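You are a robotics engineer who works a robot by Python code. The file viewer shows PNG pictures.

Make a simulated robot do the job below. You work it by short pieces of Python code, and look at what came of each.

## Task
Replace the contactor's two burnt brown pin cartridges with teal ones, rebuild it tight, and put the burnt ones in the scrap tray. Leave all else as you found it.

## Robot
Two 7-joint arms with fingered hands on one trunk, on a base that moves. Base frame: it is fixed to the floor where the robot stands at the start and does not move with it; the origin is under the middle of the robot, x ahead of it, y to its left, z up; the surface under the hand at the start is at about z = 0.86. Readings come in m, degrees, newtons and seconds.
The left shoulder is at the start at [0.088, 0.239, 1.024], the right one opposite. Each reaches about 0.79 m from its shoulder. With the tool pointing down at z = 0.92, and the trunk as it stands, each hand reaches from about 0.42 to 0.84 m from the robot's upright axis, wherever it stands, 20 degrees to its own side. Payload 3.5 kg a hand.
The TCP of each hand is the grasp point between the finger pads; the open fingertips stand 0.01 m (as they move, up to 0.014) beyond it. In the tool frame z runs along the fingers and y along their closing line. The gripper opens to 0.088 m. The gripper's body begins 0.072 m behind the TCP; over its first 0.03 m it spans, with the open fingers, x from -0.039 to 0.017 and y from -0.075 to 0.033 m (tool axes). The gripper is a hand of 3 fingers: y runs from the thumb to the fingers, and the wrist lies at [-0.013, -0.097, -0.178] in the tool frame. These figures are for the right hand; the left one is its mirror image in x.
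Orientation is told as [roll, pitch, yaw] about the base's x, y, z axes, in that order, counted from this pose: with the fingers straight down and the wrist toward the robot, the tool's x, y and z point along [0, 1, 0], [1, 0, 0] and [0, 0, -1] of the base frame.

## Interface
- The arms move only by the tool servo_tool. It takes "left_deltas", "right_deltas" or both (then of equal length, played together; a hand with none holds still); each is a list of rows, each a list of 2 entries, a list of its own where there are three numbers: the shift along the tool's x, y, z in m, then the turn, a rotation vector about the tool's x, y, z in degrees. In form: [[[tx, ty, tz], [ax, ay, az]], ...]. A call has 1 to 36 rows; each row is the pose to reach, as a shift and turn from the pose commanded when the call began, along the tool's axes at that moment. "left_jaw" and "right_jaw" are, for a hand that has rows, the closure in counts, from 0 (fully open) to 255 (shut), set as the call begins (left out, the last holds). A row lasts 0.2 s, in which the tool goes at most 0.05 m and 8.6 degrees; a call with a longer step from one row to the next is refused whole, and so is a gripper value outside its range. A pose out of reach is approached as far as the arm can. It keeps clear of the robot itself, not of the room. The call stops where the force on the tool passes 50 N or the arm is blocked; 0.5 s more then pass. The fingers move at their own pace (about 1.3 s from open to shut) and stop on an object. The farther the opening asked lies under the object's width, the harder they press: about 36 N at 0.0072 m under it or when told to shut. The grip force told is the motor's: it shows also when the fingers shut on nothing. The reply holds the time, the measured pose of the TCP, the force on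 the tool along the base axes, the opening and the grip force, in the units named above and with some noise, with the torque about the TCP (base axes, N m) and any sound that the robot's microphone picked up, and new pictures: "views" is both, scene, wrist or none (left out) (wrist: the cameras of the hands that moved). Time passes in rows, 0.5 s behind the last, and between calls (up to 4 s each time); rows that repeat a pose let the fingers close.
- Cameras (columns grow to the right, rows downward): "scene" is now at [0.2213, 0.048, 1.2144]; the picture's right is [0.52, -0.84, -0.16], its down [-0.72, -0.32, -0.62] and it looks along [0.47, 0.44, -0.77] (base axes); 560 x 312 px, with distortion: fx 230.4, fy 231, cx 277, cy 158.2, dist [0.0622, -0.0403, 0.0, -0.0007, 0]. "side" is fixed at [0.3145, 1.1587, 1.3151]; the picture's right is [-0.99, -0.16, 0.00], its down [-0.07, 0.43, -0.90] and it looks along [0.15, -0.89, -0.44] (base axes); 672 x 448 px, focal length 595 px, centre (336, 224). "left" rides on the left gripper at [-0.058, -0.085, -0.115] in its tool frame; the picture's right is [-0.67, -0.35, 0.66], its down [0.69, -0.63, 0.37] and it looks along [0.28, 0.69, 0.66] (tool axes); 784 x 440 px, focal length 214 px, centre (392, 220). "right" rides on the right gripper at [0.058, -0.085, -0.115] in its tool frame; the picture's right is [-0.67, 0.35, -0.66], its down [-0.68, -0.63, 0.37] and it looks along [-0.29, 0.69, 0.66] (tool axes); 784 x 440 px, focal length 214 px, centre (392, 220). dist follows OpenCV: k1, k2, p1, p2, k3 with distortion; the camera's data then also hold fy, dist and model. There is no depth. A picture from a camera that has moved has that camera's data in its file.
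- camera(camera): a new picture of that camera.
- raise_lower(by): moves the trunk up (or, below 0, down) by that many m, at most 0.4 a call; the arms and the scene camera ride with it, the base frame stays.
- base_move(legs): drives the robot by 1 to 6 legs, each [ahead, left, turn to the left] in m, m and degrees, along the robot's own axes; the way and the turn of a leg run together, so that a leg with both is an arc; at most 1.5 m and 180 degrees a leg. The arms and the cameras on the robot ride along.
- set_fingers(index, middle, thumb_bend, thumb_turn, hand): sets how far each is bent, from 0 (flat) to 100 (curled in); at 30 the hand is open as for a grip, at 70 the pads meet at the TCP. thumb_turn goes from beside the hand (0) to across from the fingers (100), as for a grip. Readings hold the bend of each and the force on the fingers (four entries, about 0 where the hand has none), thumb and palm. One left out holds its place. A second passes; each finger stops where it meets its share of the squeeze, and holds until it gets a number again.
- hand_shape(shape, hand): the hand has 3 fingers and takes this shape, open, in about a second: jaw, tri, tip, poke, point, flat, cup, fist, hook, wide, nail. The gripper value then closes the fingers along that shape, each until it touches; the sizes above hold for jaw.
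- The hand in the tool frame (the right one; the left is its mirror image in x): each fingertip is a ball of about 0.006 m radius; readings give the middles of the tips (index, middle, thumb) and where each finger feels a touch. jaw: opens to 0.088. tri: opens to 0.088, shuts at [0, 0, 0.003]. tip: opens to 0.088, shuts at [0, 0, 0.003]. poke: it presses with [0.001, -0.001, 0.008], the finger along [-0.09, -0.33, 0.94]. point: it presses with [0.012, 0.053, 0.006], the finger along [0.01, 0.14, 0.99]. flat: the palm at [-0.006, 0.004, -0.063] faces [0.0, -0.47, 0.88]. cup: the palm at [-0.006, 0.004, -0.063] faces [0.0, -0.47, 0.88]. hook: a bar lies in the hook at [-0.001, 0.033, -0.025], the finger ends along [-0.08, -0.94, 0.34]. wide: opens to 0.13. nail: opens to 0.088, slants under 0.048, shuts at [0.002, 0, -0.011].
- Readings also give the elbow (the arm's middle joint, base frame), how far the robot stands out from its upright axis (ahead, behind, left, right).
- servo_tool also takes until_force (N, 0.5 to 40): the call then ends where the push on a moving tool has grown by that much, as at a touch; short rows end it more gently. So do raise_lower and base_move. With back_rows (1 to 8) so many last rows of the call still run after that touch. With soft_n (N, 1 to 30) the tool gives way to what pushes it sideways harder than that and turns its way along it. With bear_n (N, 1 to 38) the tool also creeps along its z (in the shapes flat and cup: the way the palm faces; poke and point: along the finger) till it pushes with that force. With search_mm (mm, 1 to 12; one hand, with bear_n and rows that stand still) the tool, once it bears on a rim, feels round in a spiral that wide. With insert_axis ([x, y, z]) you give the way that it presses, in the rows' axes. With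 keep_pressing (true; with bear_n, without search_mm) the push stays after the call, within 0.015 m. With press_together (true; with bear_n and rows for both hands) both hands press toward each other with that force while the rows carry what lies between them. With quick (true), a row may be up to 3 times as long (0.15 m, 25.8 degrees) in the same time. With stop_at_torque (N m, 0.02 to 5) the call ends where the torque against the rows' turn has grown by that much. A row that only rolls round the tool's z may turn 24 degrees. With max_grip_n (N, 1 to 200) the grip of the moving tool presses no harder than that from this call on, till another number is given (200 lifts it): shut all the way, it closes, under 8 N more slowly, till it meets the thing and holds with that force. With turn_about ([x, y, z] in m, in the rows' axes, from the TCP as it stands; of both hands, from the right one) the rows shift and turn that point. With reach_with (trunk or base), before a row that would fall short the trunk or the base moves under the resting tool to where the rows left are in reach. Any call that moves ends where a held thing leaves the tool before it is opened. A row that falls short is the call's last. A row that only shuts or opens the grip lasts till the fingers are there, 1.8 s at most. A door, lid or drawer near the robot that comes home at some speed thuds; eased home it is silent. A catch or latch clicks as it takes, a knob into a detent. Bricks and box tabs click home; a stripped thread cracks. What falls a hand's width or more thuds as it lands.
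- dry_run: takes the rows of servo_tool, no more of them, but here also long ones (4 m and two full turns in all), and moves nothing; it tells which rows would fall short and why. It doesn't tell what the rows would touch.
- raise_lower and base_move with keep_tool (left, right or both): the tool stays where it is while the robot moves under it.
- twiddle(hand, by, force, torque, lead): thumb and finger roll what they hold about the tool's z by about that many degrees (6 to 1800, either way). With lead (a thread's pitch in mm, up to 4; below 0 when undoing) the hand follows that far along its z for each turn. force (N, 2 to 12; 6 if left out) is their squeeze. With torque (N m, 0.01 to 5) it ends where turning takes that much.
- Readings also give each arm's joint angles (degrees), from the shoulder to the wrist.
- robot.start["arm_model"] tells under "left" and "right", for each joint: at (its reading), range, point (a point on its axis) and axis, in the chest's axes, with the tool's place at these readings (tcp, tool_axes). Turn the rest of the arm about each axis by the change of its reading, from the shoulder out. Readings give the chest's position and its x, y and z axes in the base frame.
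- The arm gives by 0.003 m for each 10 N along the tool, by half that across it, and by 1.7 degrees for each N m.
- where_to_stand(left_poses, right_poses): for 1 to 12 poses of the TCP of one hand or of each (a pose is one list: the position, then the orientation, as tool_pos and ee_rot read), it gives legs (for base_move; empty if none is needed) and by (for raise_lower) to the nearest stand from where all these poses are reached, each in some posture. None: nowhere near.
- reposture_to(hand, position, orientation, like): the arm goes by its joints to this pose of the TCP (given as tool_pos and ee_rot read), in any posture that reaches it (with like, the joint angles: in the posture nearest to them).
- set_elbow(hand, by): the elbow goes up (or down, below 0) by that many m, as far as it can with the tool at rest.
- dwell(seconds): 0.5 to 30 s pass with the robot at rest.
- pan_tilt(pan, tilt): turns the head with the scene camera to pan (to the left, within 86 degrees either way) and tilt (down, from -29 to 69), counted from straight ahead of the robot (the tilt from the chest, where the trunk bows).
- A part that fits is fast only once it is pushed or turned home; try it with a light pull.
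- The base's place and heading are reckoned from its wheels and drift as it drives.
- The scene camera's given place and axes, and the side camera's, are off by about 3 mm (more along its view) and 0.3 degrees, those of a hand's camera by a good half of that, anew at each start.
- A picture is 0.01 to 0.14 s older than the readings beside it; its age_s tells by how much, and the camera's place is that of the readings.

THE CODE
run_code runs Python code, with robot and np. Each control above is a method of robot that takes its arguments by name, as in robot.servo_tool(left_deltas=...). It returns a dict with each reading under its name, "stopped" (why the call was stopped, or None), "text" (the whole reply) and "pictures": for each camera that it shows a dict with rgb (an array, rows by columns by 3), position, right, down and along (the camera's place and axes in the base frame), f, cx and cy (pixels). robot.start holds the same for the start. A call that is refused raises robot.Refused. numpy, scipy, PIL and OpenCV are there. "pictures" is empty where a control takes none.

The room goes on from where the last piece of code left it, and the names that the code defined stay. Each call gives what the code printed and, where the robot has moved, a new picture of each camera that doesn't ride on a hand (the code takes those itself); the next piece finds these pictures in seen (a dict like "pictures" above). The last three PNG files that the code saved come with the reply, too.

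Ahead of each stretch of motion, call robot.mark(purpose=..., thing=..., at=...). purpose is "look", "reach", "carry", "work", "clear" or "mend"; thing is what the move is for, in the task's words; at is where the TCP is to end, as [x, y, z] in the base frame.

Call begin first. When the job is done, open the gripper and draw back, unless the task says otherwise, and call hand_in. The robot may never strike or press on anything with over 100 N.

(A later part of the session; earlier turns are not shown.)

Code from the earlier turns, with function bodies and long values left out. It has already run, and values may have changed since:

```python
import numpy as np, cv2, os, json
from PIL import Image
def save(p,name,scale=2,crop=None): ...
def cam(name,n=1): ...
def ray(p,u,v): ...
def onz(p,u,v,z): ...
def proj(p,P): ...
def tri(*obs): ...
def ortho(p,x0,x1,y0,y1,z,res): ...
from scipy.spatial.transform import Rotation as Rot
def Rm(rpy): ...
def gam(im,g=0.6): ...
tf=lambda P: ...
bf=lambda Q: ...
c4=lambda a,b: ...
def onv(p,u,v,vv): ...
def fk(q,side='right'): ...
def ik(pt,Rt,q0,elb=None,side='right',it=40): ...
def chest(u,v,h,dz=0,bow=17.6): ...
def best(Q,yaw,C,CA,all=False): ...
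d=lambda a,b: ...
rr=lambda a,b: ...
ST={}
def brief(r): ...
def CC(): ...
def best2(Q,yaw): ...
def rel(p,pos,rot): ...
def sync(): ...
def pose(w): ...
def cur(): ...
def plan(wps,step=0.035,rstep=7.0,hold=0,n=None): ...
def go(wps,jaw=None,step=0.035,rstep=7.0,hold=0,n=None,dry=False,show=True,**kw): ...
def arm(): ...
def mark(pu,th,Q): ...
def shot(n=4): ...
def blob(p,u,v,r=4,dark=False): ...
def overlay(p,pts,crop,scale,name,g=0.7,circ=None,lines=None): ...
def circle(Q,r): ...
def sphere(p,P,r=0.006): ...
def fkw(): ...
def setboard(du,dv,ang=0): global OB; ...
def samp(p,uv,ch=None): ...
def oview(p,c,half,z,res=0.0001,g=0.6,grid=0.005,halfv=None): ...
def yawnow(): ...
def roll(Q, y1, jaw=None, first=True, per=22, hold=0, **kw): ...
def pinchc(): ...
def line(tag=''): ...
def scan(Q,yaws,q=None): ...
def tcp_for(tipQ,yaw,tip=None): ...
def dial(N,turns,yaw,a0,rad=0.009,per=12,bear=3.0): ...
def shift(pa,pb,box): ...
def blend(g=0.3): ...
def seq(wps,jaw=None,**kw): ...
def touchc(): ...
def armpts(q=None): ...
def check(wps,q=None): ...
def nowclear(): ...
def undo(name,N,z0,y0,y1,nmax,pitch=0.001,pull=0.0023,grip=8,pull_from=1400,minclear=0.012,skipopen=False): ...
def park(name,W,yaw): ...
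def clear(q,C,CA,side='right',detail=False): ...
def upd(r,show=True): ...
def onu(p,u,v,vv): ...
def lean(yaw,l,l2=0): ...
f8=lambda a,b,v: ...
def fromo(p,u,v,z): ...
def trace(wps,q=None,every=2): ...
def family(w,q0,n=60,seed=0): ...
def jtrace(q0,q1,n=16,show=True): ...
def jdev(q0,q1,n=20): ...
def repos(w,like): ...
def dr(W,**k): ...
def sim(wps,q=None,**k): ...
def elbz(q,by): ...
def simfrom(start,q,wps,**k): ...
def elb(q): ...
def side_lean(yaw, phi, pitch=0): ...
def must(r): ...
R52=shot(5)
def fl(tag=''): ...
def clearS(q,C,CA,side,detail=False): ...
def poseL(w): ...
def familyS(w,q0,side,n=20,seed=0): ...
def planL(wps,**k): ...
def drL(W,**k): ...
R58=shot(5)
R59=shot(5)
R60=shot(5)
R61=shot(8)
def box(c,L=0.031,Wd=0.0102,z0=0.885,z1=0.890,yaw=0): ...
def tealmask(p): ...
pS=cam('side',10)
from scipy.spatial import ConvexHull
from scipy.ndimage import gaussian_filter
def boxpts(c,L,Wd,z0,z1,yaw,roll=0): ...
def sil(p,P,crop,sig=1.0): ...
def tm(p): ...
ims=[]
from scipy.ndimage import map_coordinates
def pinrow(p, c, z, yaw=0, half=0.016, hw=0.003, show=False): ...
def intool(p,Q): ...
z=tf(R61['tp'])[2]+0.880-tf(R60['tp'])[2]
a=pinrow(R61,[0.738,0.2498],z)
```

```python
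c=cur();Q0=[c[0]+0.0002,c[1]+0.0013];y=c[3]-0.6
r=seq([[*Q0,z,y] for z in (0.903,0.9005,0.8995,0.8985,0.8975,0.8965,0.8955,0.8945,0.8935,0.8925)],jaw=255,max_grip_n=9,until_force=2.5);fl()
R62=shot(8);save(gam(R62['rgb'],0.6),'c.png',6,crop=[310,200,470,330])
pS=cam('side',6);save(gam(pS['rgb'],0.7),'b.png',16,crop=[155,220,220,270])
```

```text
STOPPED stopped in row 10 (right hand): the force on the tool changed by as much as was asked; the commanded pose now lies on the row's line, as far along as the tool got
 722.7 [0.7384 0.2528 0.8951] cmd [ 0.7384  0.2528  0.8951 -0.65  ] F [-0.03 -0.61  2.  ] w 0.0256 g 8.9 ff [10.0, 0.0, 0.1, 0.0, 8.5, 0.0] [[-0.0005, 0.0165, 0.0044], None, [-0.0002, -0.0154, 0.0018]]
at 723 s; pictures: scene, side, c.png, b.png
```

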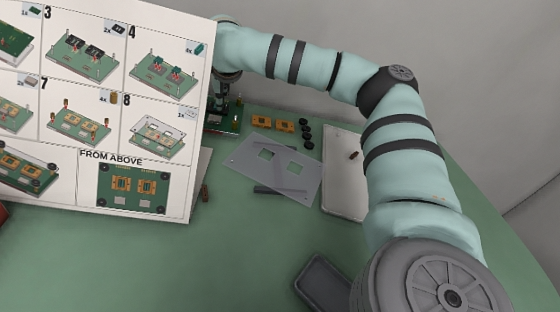

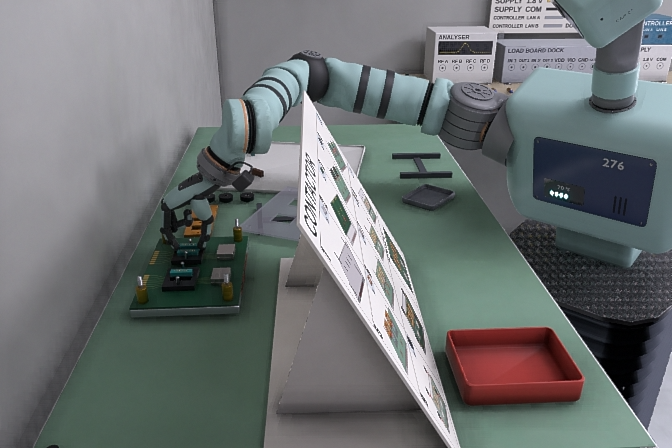

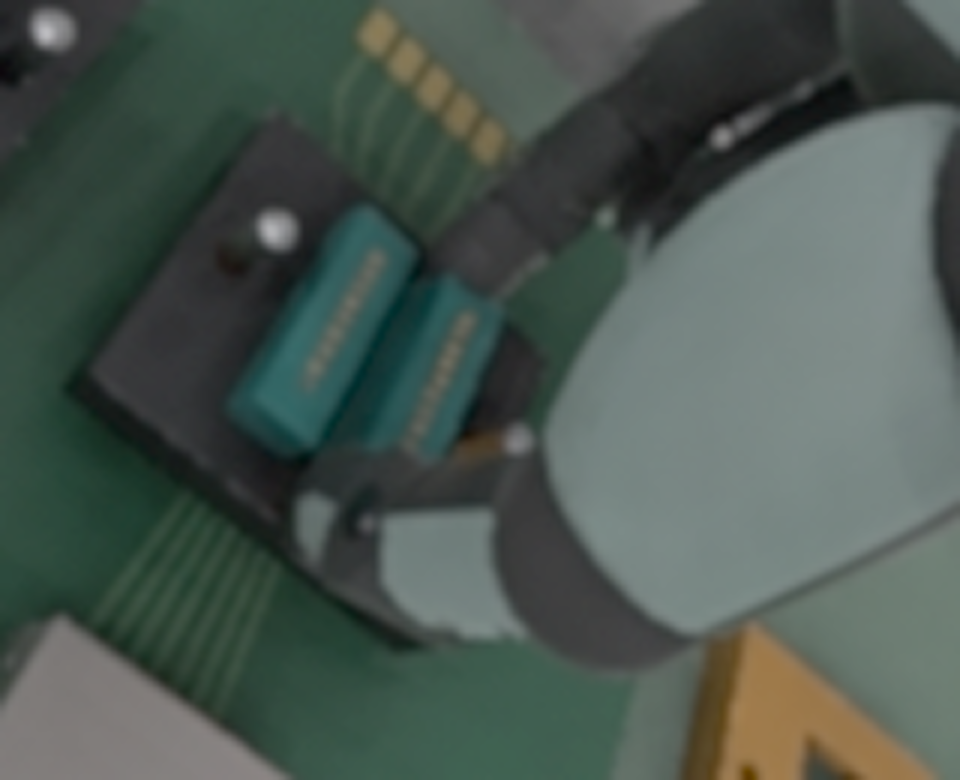

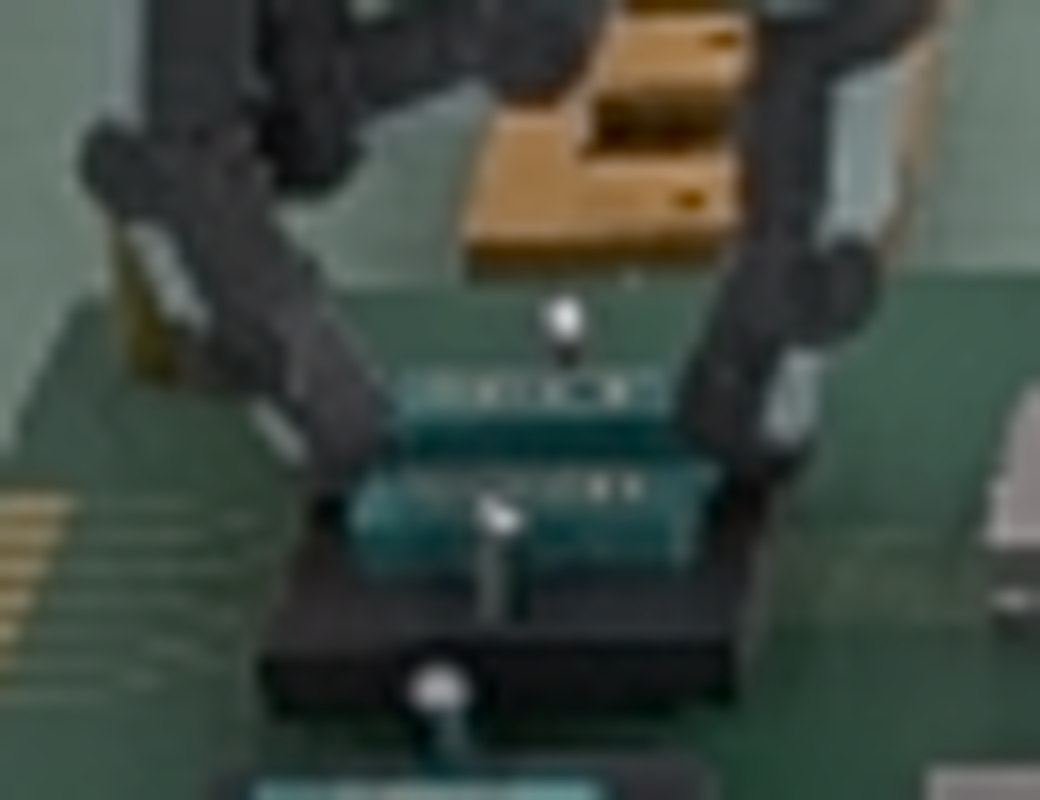

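```python
n=pinrow(R62,[0.739,0.2642],0.8905);print('neigh',n)
for z in (0.893,0.894,0.895,0.896,0.898): print(z,pinrow(R62,[0.739-(z-0.895)*0.7,0.2515+(z-0.895)*0.5],z))
def sidepins(p,c,z):
    x=proj(p,bf([*c,z]));return x
print(sidepins(pS,[0.7375,0.264],0.8905),sidepins(pS,[0.7375,0.2512],0.8905),sidepins(pS,[0.7375,0.2512],0.8945),sidepins(pS,[0.7375,0.2512],0.898), 'seen',(155+530/16,220+488/16),(155+530/16,220+392/16))
```

```text
neigh {'far': array([0.75  , 0.2623]), 'near': array([0.729 , 0.2623]), 'mid': array([0.739 , 0.2623]), 'yaw': np.float64(-0.03)}
0.893 {'far': array([0.7504, 0.2487]), 'near': array([0.7314, 0.2481]), 'mid': array([0.7404, 0.2484]), 'yaw': np.float64(1.77)}
0.894 {'far': array([0.7497, 0.2492]), 'near': array([0.7307, 0.2486]), 'mid': array([0.7397, 0.2489]), 'yaw': np.float64(1.77)}
0.895 {'far': array([0.7488, 0.2497]), 'near': array([0.73  , 0.2491]), 'mid': array([0.739 , 0.2494]), 'yaw': np.float64(1.75)}
0.896 {'far': array([0.7481, 0.2502]), 'near': array([0.7293, 0.2497]), 'mid': array([0.7383, 0.2499]), 'yaw': np.float64(1.75)}
0.898 {'far': array([0.7465, 0.2512]), 'near': array([0.7261, 0.2506]), 'mid': array([0.7369, 0.251 ]), 'yaw': np.float64(1.71)}
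[187.9921 249.867 ] [189.3761 245.8607] [189.0917 243.5299] [188.8419 241.483 ] seen (188.125, 250.5) (188.125, 244.5)
at 723 s; pictures: none, as the robot has not moved
```

```python
c=cur();mark('work','press the teal cartridge home',[0.7378,0.2515,0.899])
must(seq([None,None,[c[0],c[1],c[2]+0.004,c[3]],[c[0]-0.0003,c[1]-0.0005,c[2]+0.012,c[3]]],jaw=150));fl()
R63=shot(8);save(gam(R63['rgb'],0.6),'c.png',6,crop=[310,200,470,330])
pS=cam('side',6);save(gam(pS['rgb'],0.7),'b.png',16,crop=[155,220,220,270])
print(pinrow(R63,[0.739,0.2635],0.8905),pinrow(R63,[0.739,0.2505],0.8905))
```

```text
724.8 [0.7377 0.2518 0.9079] cmd [ 0.7381  0.2523  0.9071 -0.65  ] F [0.36 0.23 0.9 ] w 0.0358 g 0.1 ff [0.0, 0.1, 0.0, 0.0, 0.0, 0.0] None
{'far': array([0.7506, 0.2637]), 'near': array([0.728 , 0.2637]), 'mid': array([0.739 , 0.2637]), 'yaw': np.float64(-0.01)} {'far': array([0.7506, 0.2512]), 'near': array([0.7286, 0.2506]), 'mid': array([0.739 , 0.2509]), 'yaw': np.float64(1.42)}
at 725 s; pictures: scene, side, c.png, b.png
```

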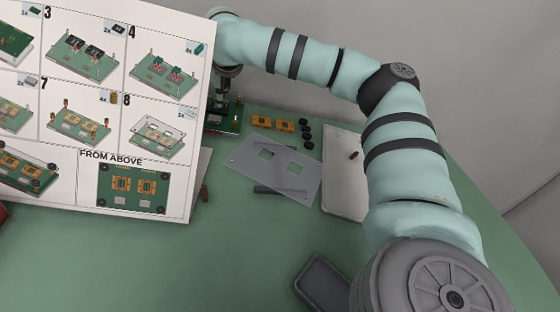

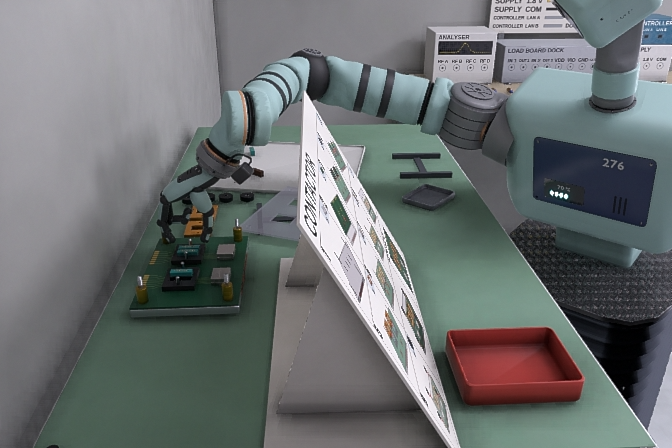

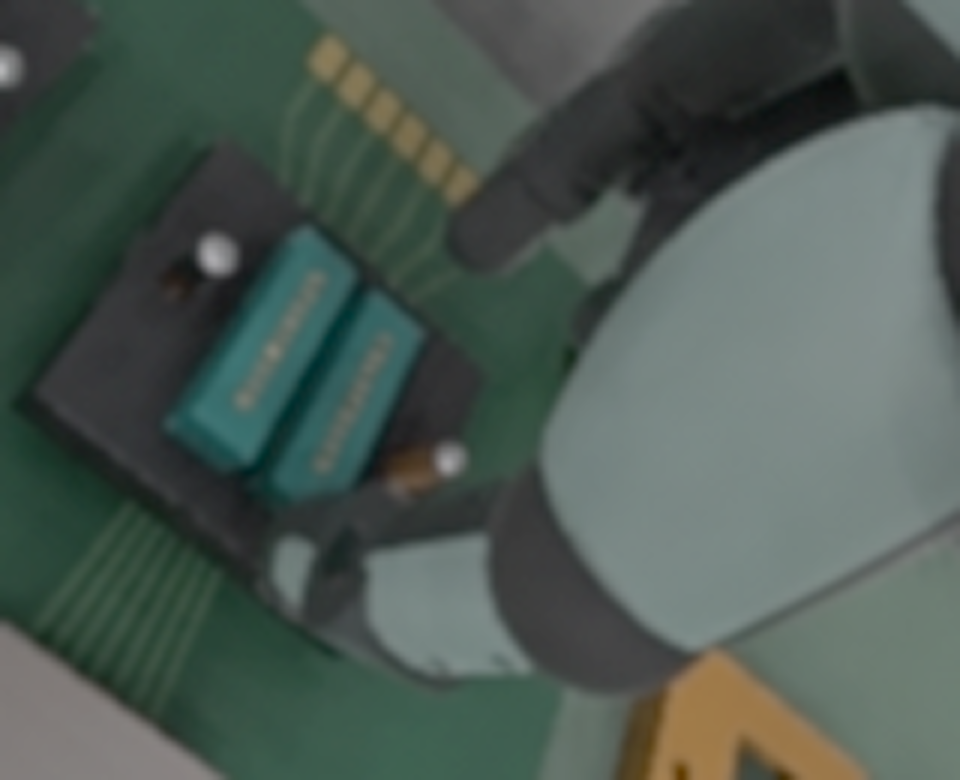

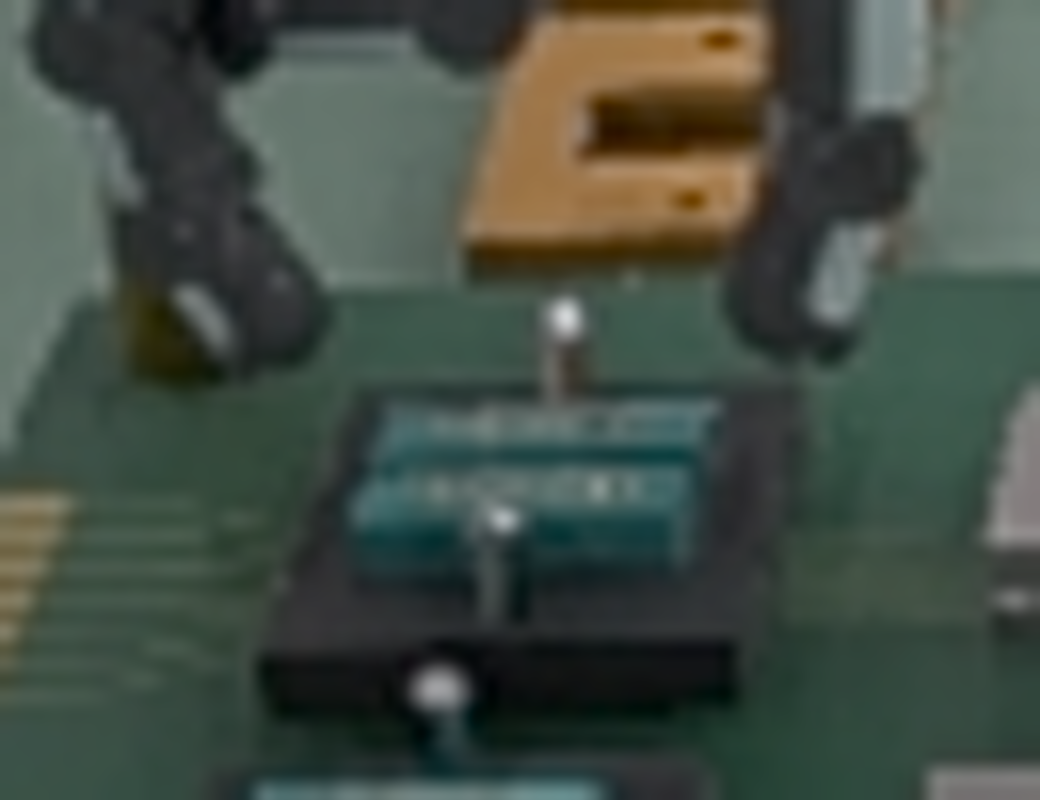

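```python
c=cur()
W=[[0.737,0.245,0.925,-1],[0.733,0.12,0.93,-14],[0.705,-0.08,0.925,-52],[0.678,-0.23,0.91,-78],[0.676,-0.246,0.895,-80]]
Q,wc,we,N=sim(W,step=0.04);print(N,round(wc,3),round(we,3),Q[:,1].max().round(),Q[-1].round(),dr(W,step=0.04))
assert wc>0.02 and we<0.002
mark('reach','second teal cartridge',[0.676,-0.246,0.879])
must(go(W,jaw=138,step=0.04));blend(0.5);fl()
R64=shot(6);save(gam(R64['rgb'],0.8),'c.png',2)
im=oview(R64,[0.676,-0.246],0.03,0.878,res=0.00007,g=0.9);Image.fromarray(im).save('a.png')
```

```text
17 0.035 0.0 138.0 [  94.  138.  -97.   98.  108. -106.  142.] (17, 'every row is in reach')
t 728.5 uvz [ 0.6728 -0.2476  0.8972] rot -0.3 -0.1 -80.0 F [0.4 1.2 0. ] tq [0.01, 0.03, 0.01] w 0.0394 g 0.0 ff [0.1, 0.1, 0.1, 0.0, 0.0, 0.1]
    {"right joints allow a turn about the tool's z of": [30.0, -20.0]}
    q [93.0, 139.3, -95.7, 98.8, 108.9, -106.6, 142.0] elbow [ 0.375 -0.242  1.129] clear upper 0.092 trunk -0.108
 728.5 [ 0.6728 -0.2476  0.8972] cmd [  0.6744  -0.2468   0.8961 -79.9826] F [0.38 1.25 0.  ] w 0.0394 g 0.0 ff [0.1, 0.1, 0.1, 0.0, 0.0, 0.1] None
at 729 s; pictures: scene, side, c.png, a.png
```

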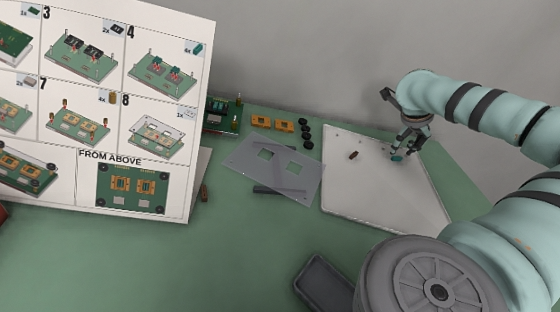

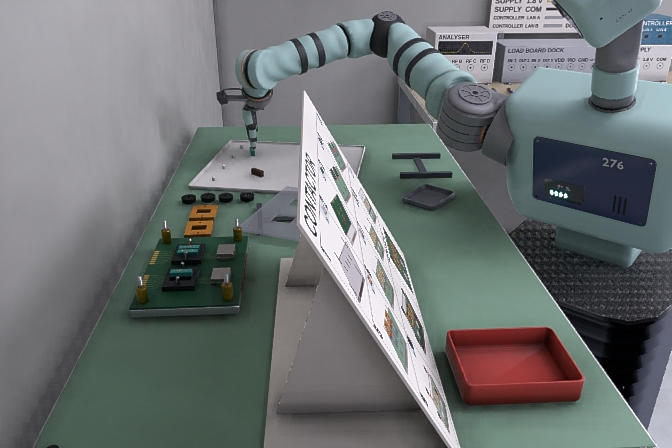

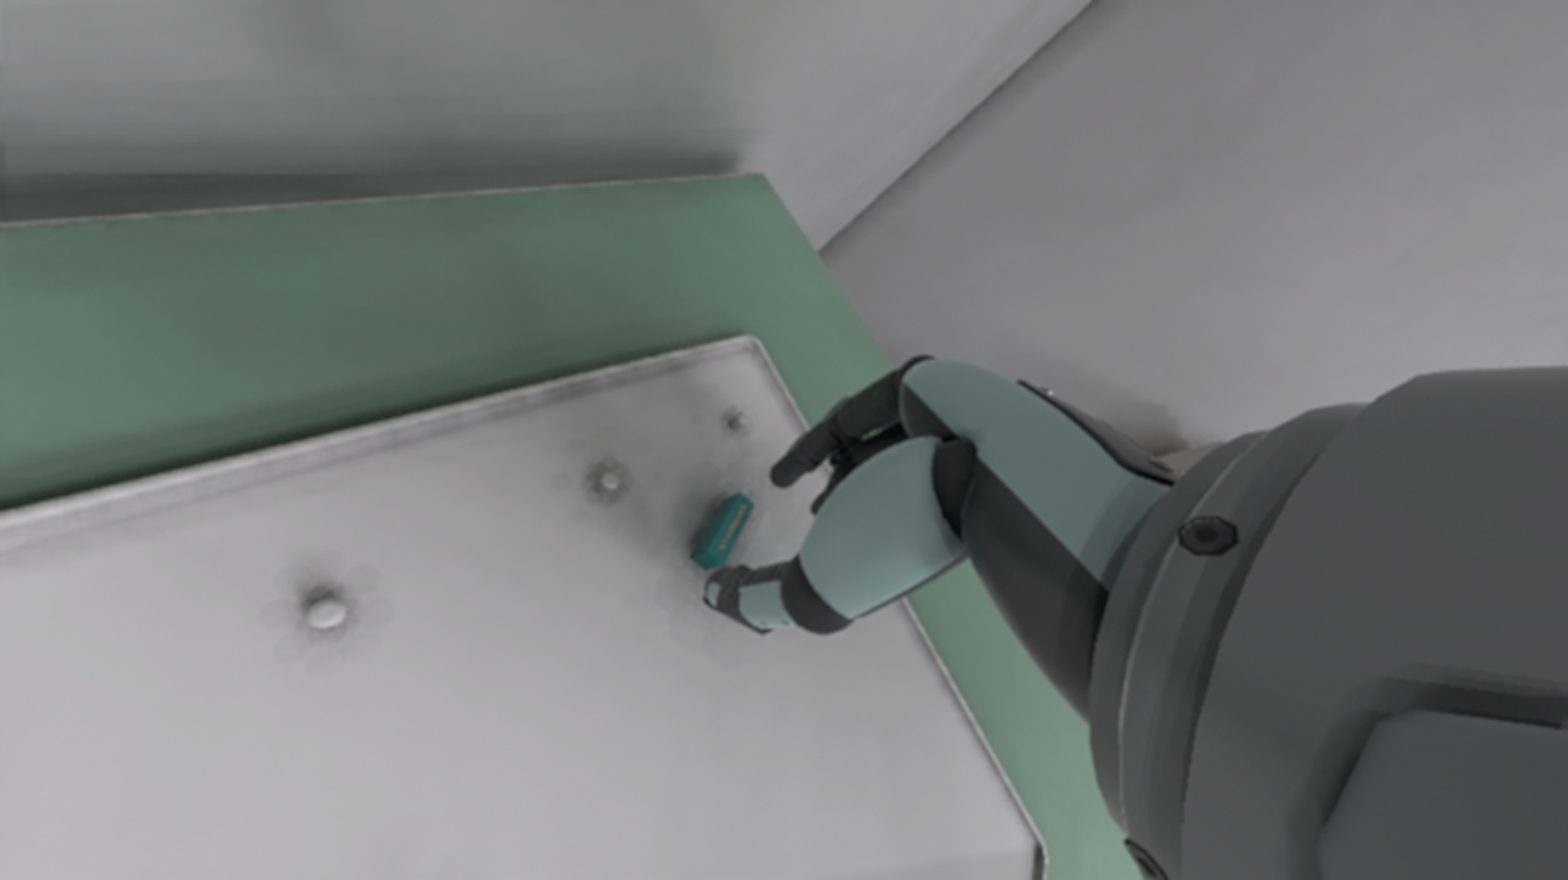

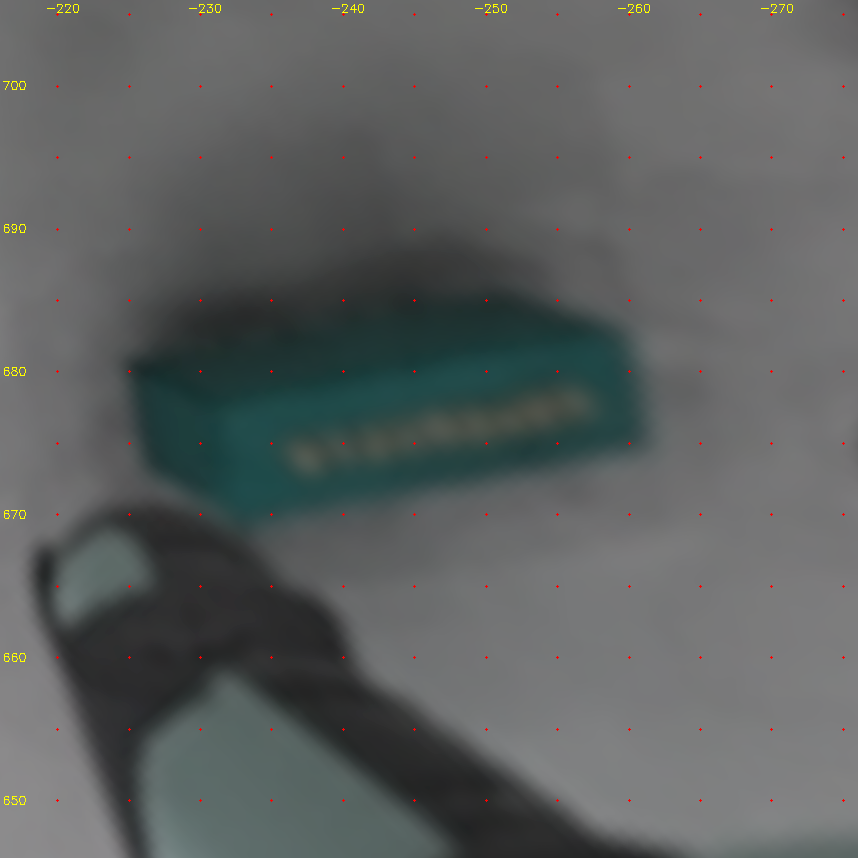

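```python
a=pinrow(R64,[0.676,-0.2465],0.8785,-79);print(a)
c=cur();Q0=[c[0]+0.0031,c[1]+0.0016]
must(go([[*Q0,0.888,-79],[*Q0,0.8786,-79]],jaw=138,n=5))
R65=shot(5);a=pinrow(R65,[0.676,-0.2465],0.8785,-79);print(a,intool(R65,[*a['mid'],0.8785]),intool(R65,[*a['far'],0.8785]))
save(gam(R65['rgb'],0.8),'c.png',5,crop=[300,190,500,350])
```

```text
{'far': array([ 0.678 , -0.2571]), 'near': array([ 0.674 , -0.2357]), 'mid': array([ 0.676 , -0.2465]), 'yaw': np.float64(-79.55)}
t 729.9 uvz [ 0.6785 -0.2456  0.8791] rot -0.1 -0.3 -79.0 F [ 0.3  0.3 -0.2] tq [0.02, 0.0, -0.01] w 0.0394 g 0.0 ff [0.0, 0.0, 0.0, 0.0, 0.1, 0.0]
    {"right joints allow a turn about the tool's z of": [30.0, -30.0]}
    q [95.1, 138.2, -99.6, 98.8, 105.8, -103.8, 141.8] elbow [ 0.379 -0.242  1.122] clear upper 0.093 trunk -0.108
{'far': array([ 0.6784, -0.257 ]), 'near': array([ 0.6746, -0.2358]), 'mid': array([ 0.6765, -0.2464]), 'yaw': np.float64(-79.68)} [-0.0021  0.0004  0.0006] [-0.0023  0.0112  0.0007]
at 730 s; pictures: scene, side, c.png
```

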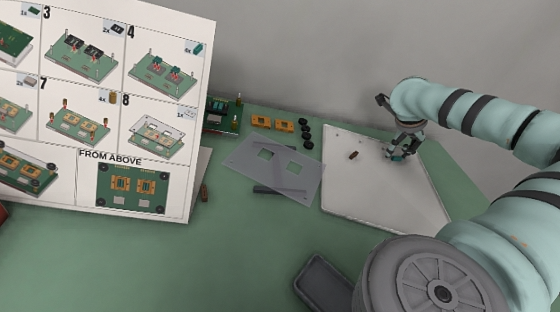

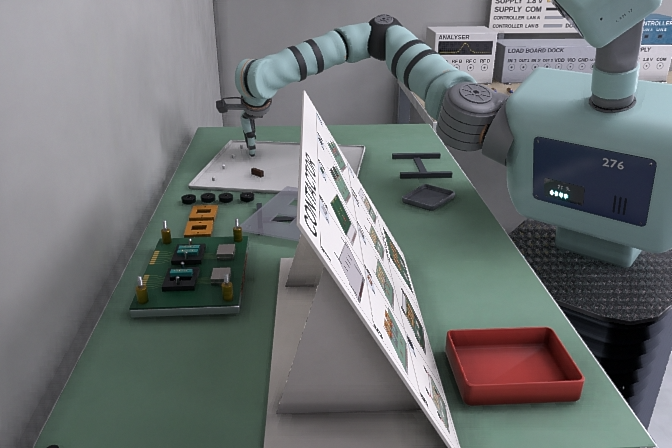

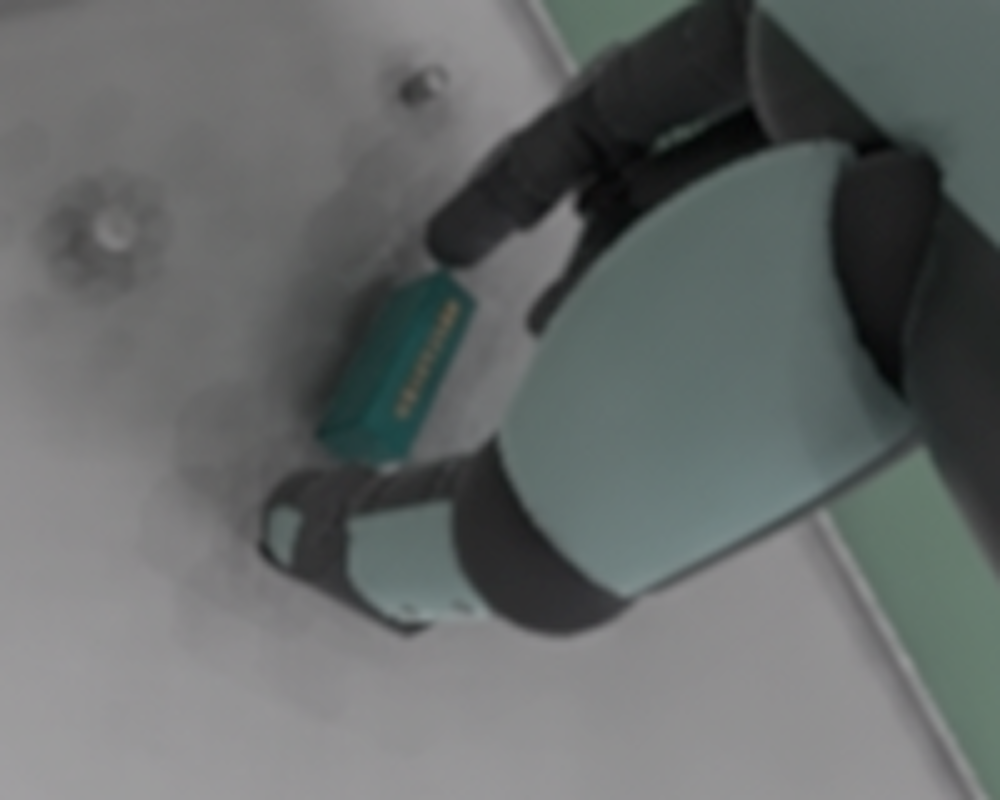

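```python
c=cur();q=[c[0]-0.0008,c[1]-0.0002,c[2],c[3]-0.5]
must(seq([q]*3,jaw=255,max_grip_n=9));fl('grip')
assert 0.023<ST['right_gripper_width']<0.029
R66=shot(5);a=pinrow(R66,[0.676,-0.2465],0.8785,-79);print(intool(R66,[*a['mid'],0.8785]),intool(R66,[*a['far'],0.8785]),a['yaw'])
c=cur()
W=[[c[0],c[1]+0.003,0.90,-79],[0.705,-0.08,0.92,-52],[0.733,0.12,0.93,-14],[0.7378,0.27,0.925,-0.7],[0.7378,0.328,0.917,-0.7],[0.7378,0.335,0.906,-0.7]]
Q,wc,we,N=sim(W,step=0.033);print(N,round(wc,3),round(we,3),Q[-1].round(),dr(W,step=0.033))
assert wc>0.02 and we<0.002
mark('carry','second teal cartridge into the left socket',[0.7378,0.335,0.894])
must(go(W,jaw=255,max_grip_n=9,step=0.033));blend(0.5);fl()
R67=shot(8);save(gam(R67['rgb'],0.6),'c.png',6,crop=[310,200,470,330])
im=oview(R67,[0.737,0.33],0.032,0.885,res=0.00008,g=0.5);Image.fromarray(im).save('a.png')
pS=cam('side',6);save(gam(pS['rgb'],0.7),'b.png',16,crop=[150,240,215,295])
```

```text
grip 731.0 [ 0.6772 -0.2458  0.8806] cmd [  0.6767  -0.2454   0.8786 -79.5   ] F [ 0.03 -0.04  0.33] w 0.029 g 9.3 ff [3.8, 0.0, 0.0, 0.0, 3.7, 0.0] [[0.0005, 0.015, 0.0025], None, [-0.0001, -0.0144, 0.0029]]
Traceback (most recent call last):
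  File "code133", line 3, in <module>
    assert 0.023<ST['right_gripper_width']<0.029
           ^^^^^^^^^^^^^^^^^^^^^^^^^^^^^^^^^^^^^
AssertionError
at 731 s; pictures: scene, side
```

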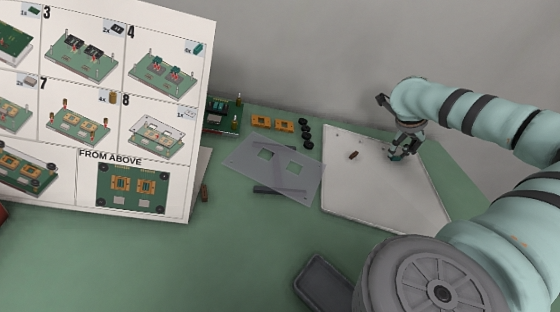

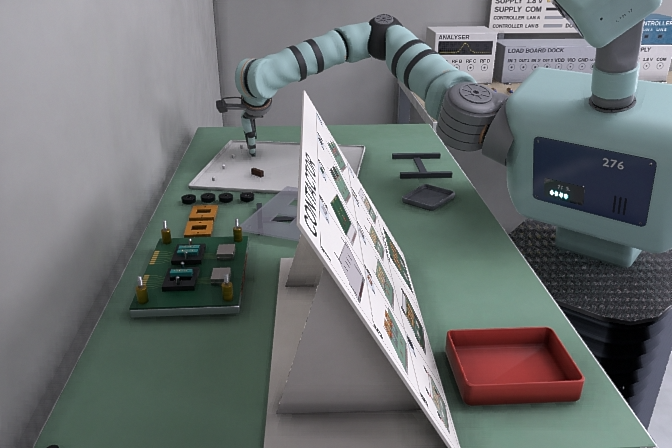

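```python
R66=shot(5);a=pinrow(R66,[0.676,-0.2465],0.8785,-79);print(intool(R66,[*a['mid'],0.8785]),intool(R66,[*a['far'],0.8785]),a['yaw'])
c=cur()
mark('carry','second teal cartridge into the left socket',[0.7378,0.335,0.894])
must(seq([None,[c[0],c[1],c[2]+0.004,c[3]],[c[0],c[1]+0.001,c[2]+0.012,c[3]]],jaw=255,max_grip_n=9));fl()
assert 0.023<ST['right_gripper_width']<0.028
W=[[0.679,-0.22,0.908,-76],[0.705,-0.08,0.92,-52],[0.733,0.12,0.93,-14],[0.7378,0.27,0.925,-0.7],[0.7378,0.328,0.917,-0.7],[0.7378,0.335,0.906,-0.7]]
Q,wc,we,N=sim(W,step=0.033);print(N,round(wc,3),round(we,3),Q[-1].round(),dr(W,step=0.033))
assert wc>0.02 and we<0.002
must(go(W,jaw=255,max_grip_n=9,step=0.033));blend(0.5);fl()
R67=shot(8);save(gam(R67['rgb'],0.6),'c.png',6,crop=[310,200,470,330])
im=oview(R67,[0.737,0.33],0.032,0.885,res=0.00008,g=0.5);Image.fromarray(im).save('a.png')
pS=cam('side',6);save(gam(pS['rgb'],0.7),'b.png',16,crop=[150,240,215,295])
```

```text
[-0.0024  0.0004  0.0021] [-0.0023  0.0086  0.0022] -78.91
 732.1 [ 0.677  -0.2437  0.8931] cmd [  0.6767  -0.2444   0.8906 -79.5   ] F [ 0.05 -0.22  0.1 ] w 0.0262 g 9.3 ff [7.4, 0.1, 0.0, 0.1, 7.3, 0.1] [[0.0004, 0.0155, 0.0033], None, [-0.0003, -0.0153, 0.0024]]
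23 0.032 0.0 [ 105.   69.  -80.   76.   95. -100.  111.] (23, 'every row is in reach')
t 737.3 uvz [0.737  0.3355 0.9062] rot -0.3 -0.2 -0.8 F [ 0.3  0.5 -0.8] tq [-0.03, 0.01, -0.02] w 0.025 g 9.2 ff [7.0, 0.0, 0.0, 0.0, 6.8, 0.0]
    {"right joints allow a turn about the tool's z of": [60.0, -110.0]}
    q [104.9, 69.9, -78.8, 77.7, 95.2, -101.0, 112.0] elbow [0.547 0.047 1.08 ] clear fore2 0.032 trunk -0.108
 737.3 [0.737  0.3355 0.9062] cmd [ 0.7374  0.3353  0.9061 -0.7526] F [ 0.33  0.54 -0.8 ] w 0.025 g 9.2 ff [7.0, 0.0, 0.0, 0.0, 6.8, 0.0] [[0.0006, 0.0154, 0.003], None, [0.0014, -0.0155, 0.0041]]
at 737 s; pictures: scene, side, c.png, a.png, b.png
```

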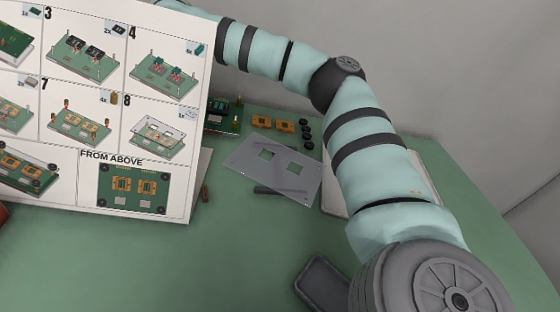

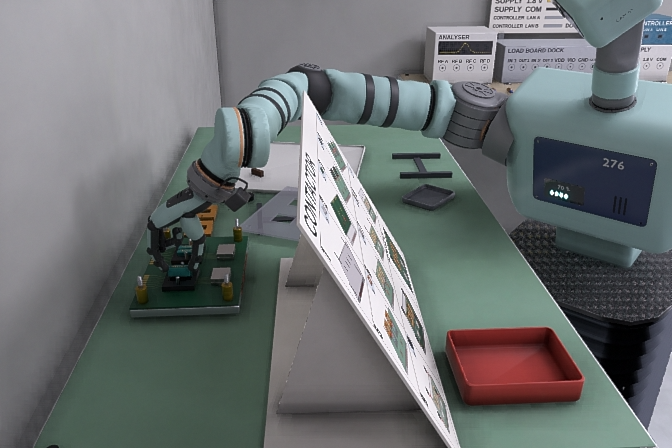

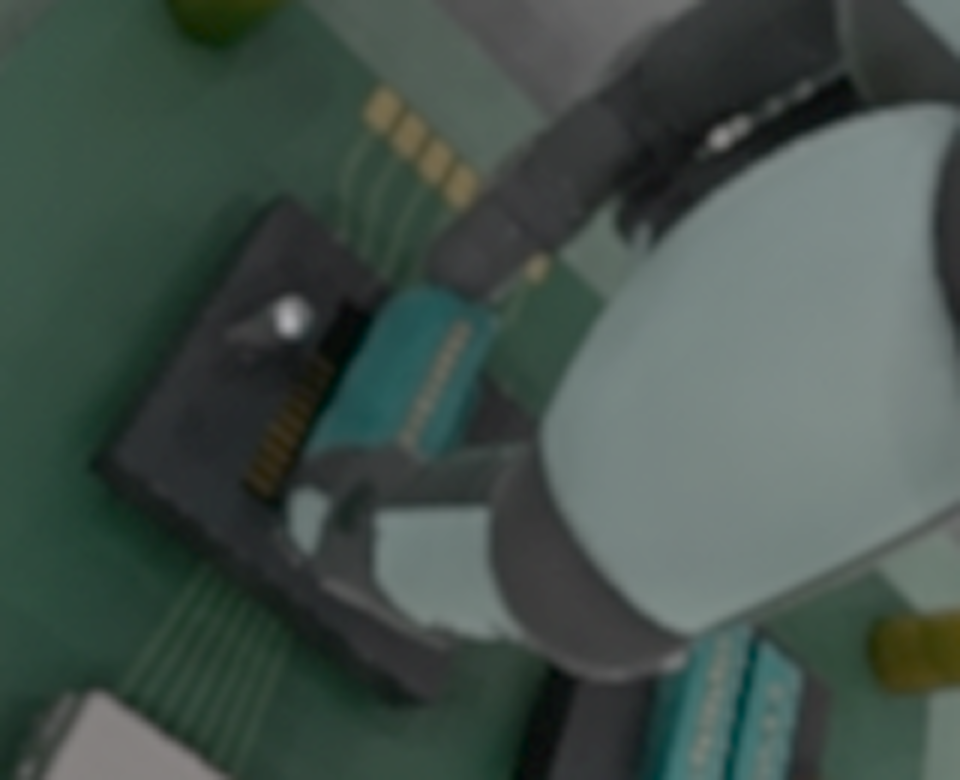

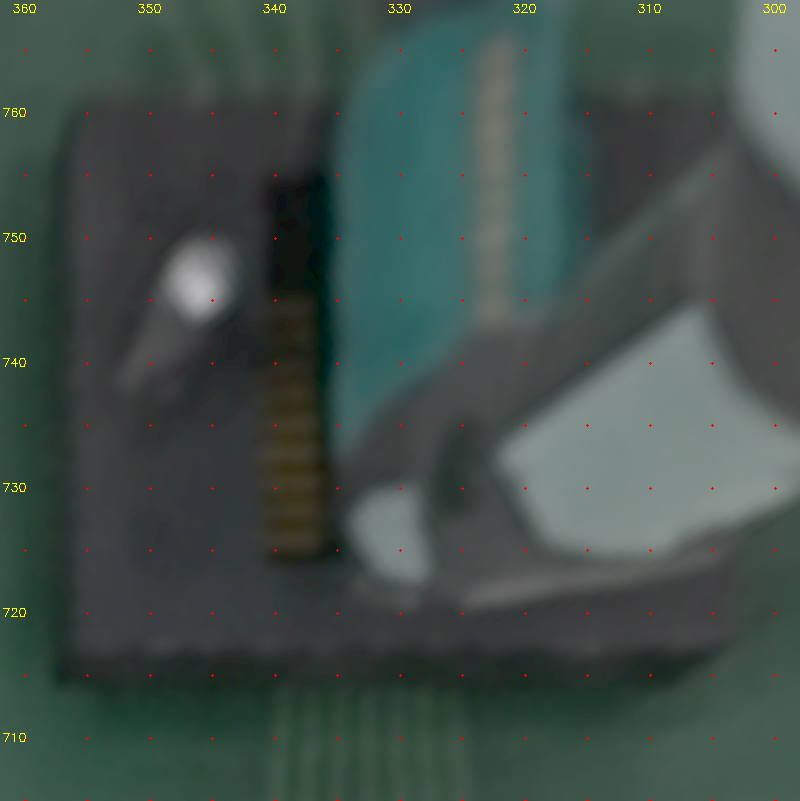

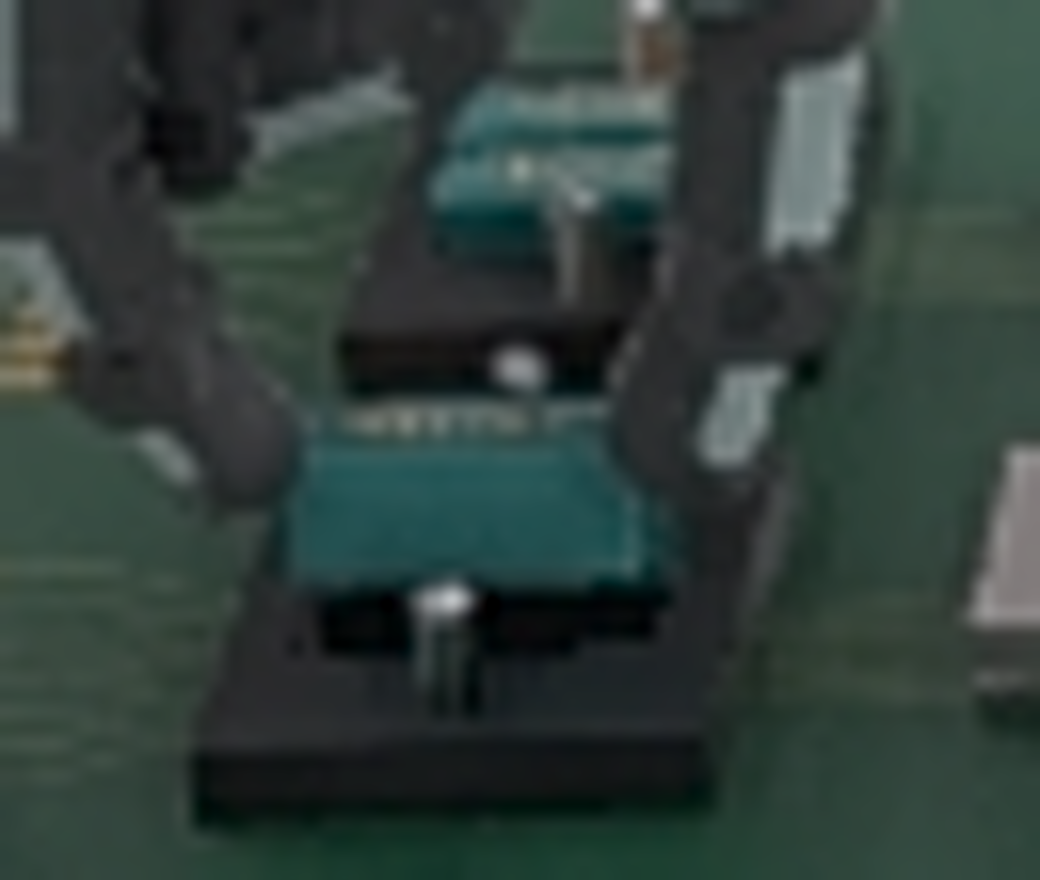

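```python
print(tf(R67['position']),tf(R61['position']))
for z in (0.903,0.904,0.905,0.906): print(z,pinrow(R67,[0.7405-(z-0.903)*0.7,0.3322+(z-0.903)*0.5],z))
def bright(p,Q,r=3.5):
    x=proj(p,bf(Q));g=p['rgb'].astype(np.float32).mean(2)
    for it in range(4):
        Y,X=np.mgrid[int(x[1])-7:int(x[1])+8,int(x[0])-7:int(x[0])+8];m=g[Y,X];ok=np.hypot(X+.5-x[0],Y+.5-x[1])<r+1.5
        w=np.clip(m-(0.5*m[ok].max()+0.5*np.percentile(m[ok],20)),0,None)*ok;x=np.array([(w*(X+.5)).sum(),(w*(Y+.5)).sum()])/w.sum()
    return tf(onz(p,x[0],x[1],Q[2]))
print('R61 dowel',bright(R61,[0.7386,0.278,0.896]),'R63',bright(R63,[0.7386,0.278,0.896]),bright(R63,[0.7386,0.2375,0.896]),'R67',bright(R67,[0.739,0.350,0.896]),'R52',bright(R52,[0.739,0.349,0.896]),pinrow(R52,[0.742,0.322],0.8905,half=0.012))
x0=proj(pS,bf([0.7375,0.264,0.8905]));print(x0,(150+590/16,240+168/16))
for z in (0.903,0.904,0.905,0.906): print(z,proj(pS,bf([0.7375,0.333,z])),(150+465/16,240+423/16))
```

```text
[0.6548 0.3966 1.023 ] [0.6541 0.3109 1.0222]
0.903 {'far': array([0.7511, 0.332 ]), 'near': array([0.7311, 0.3322]), 'mid': array([0.7405, 0.3321]), 'yaw': np.float64(-0.76)}
0.904 {'far': array([0.7504, 0.3325]), 'near': array([0.7304, 0.3328]), 'mid': array([0.7398, 0.3327]), 'yaw': np.float64(-0.78)}
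0.905 {'far': array([0.7495, 0.3331]), 'near': array([0.7299, 0.3333]), 'mid': array([0.7391, 0.3332]), 'yaw': np.float64(-0.79)}
0.906 {'far': array([0.7488, 0.3336]), 'near': array([0.7292, 0.3339]), 'mid': array([0.7384, 0.3337]), 'yaw': np.float64(-0.81)}
R61 dowel [0.738  0.2782 0.896 ] R63 [0.7381 0.2782 0.896 ] [0.7381 0.2379 0.896 ] R67 [0.7388 0.3502 0.896 ] R52 [0.7375 0.3492 0.896 ] {'far': array([0.75 , 0.322]), 'near': array([0.733 , 0.3219]), 'mid': array([0.742 , 0.3219]), 'yaw': np.float64(0.04)}
[187.9921 249.867 ] (186.875, 250.5)
0.903 [178.8358 265.5921] (179.0625, 266.4375)
0.904 [178.7524 264.965 ] (179.0625, 266.4375)
0.905 [178.6689 264.3372] (179.0625, 266.4375)
0.906 [178.5853 263.7087] (179.0625, 266.4375)
at 737 s; pictures: none, as the robot has not moved
```

```python
c=cur();Q0=[c[0]+0.0006,c[1]+0.0026];y=c[3]+0.7
r=seq([[*Q0,z,y,0,2] for z in (0.9045,0.9025,0.901,0.9,0.899,0.898,0.897,0.896,0.895,0.894,0.893)],jaw=255,max_grip_n=9,until_force=2.5);fl()
R68=shot(8);save(gam(R68['rgb'],0.6),'c.png',6,crop=[310,200,470,330])
pS=cam('side',6);save(gam(pS['rgb'],0.7),'b.png',16,crop=[150,240,215,295])
im=oview(R68,[0.737,0.33],0.032,0.885,res=0.00008,g=0.5);Image.fromarray(im).save('a.png')
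```

```text
STOPPED stopped in row 6 (right hand): the force on the tool changed by as much as was asked; the commanded pose now lies on the row's line, as far along as the tool got
 739.0 [0.7412 0.3384 0.9005] cmd [ 0.7412  0.3384  0.9005 -0.35  ] F [2.98 0.04 1.7 ] w 0.021 g 9.7 ff [3.8, 0.0, 0.1, 0.1, 2.7, 0.1] [[0.0011, 0.0094, 0.0038], None, [0.0012, -0.0104, 0.0083]]
at 739 s; pictures: scene, side, c.png, b.png, a.png
```

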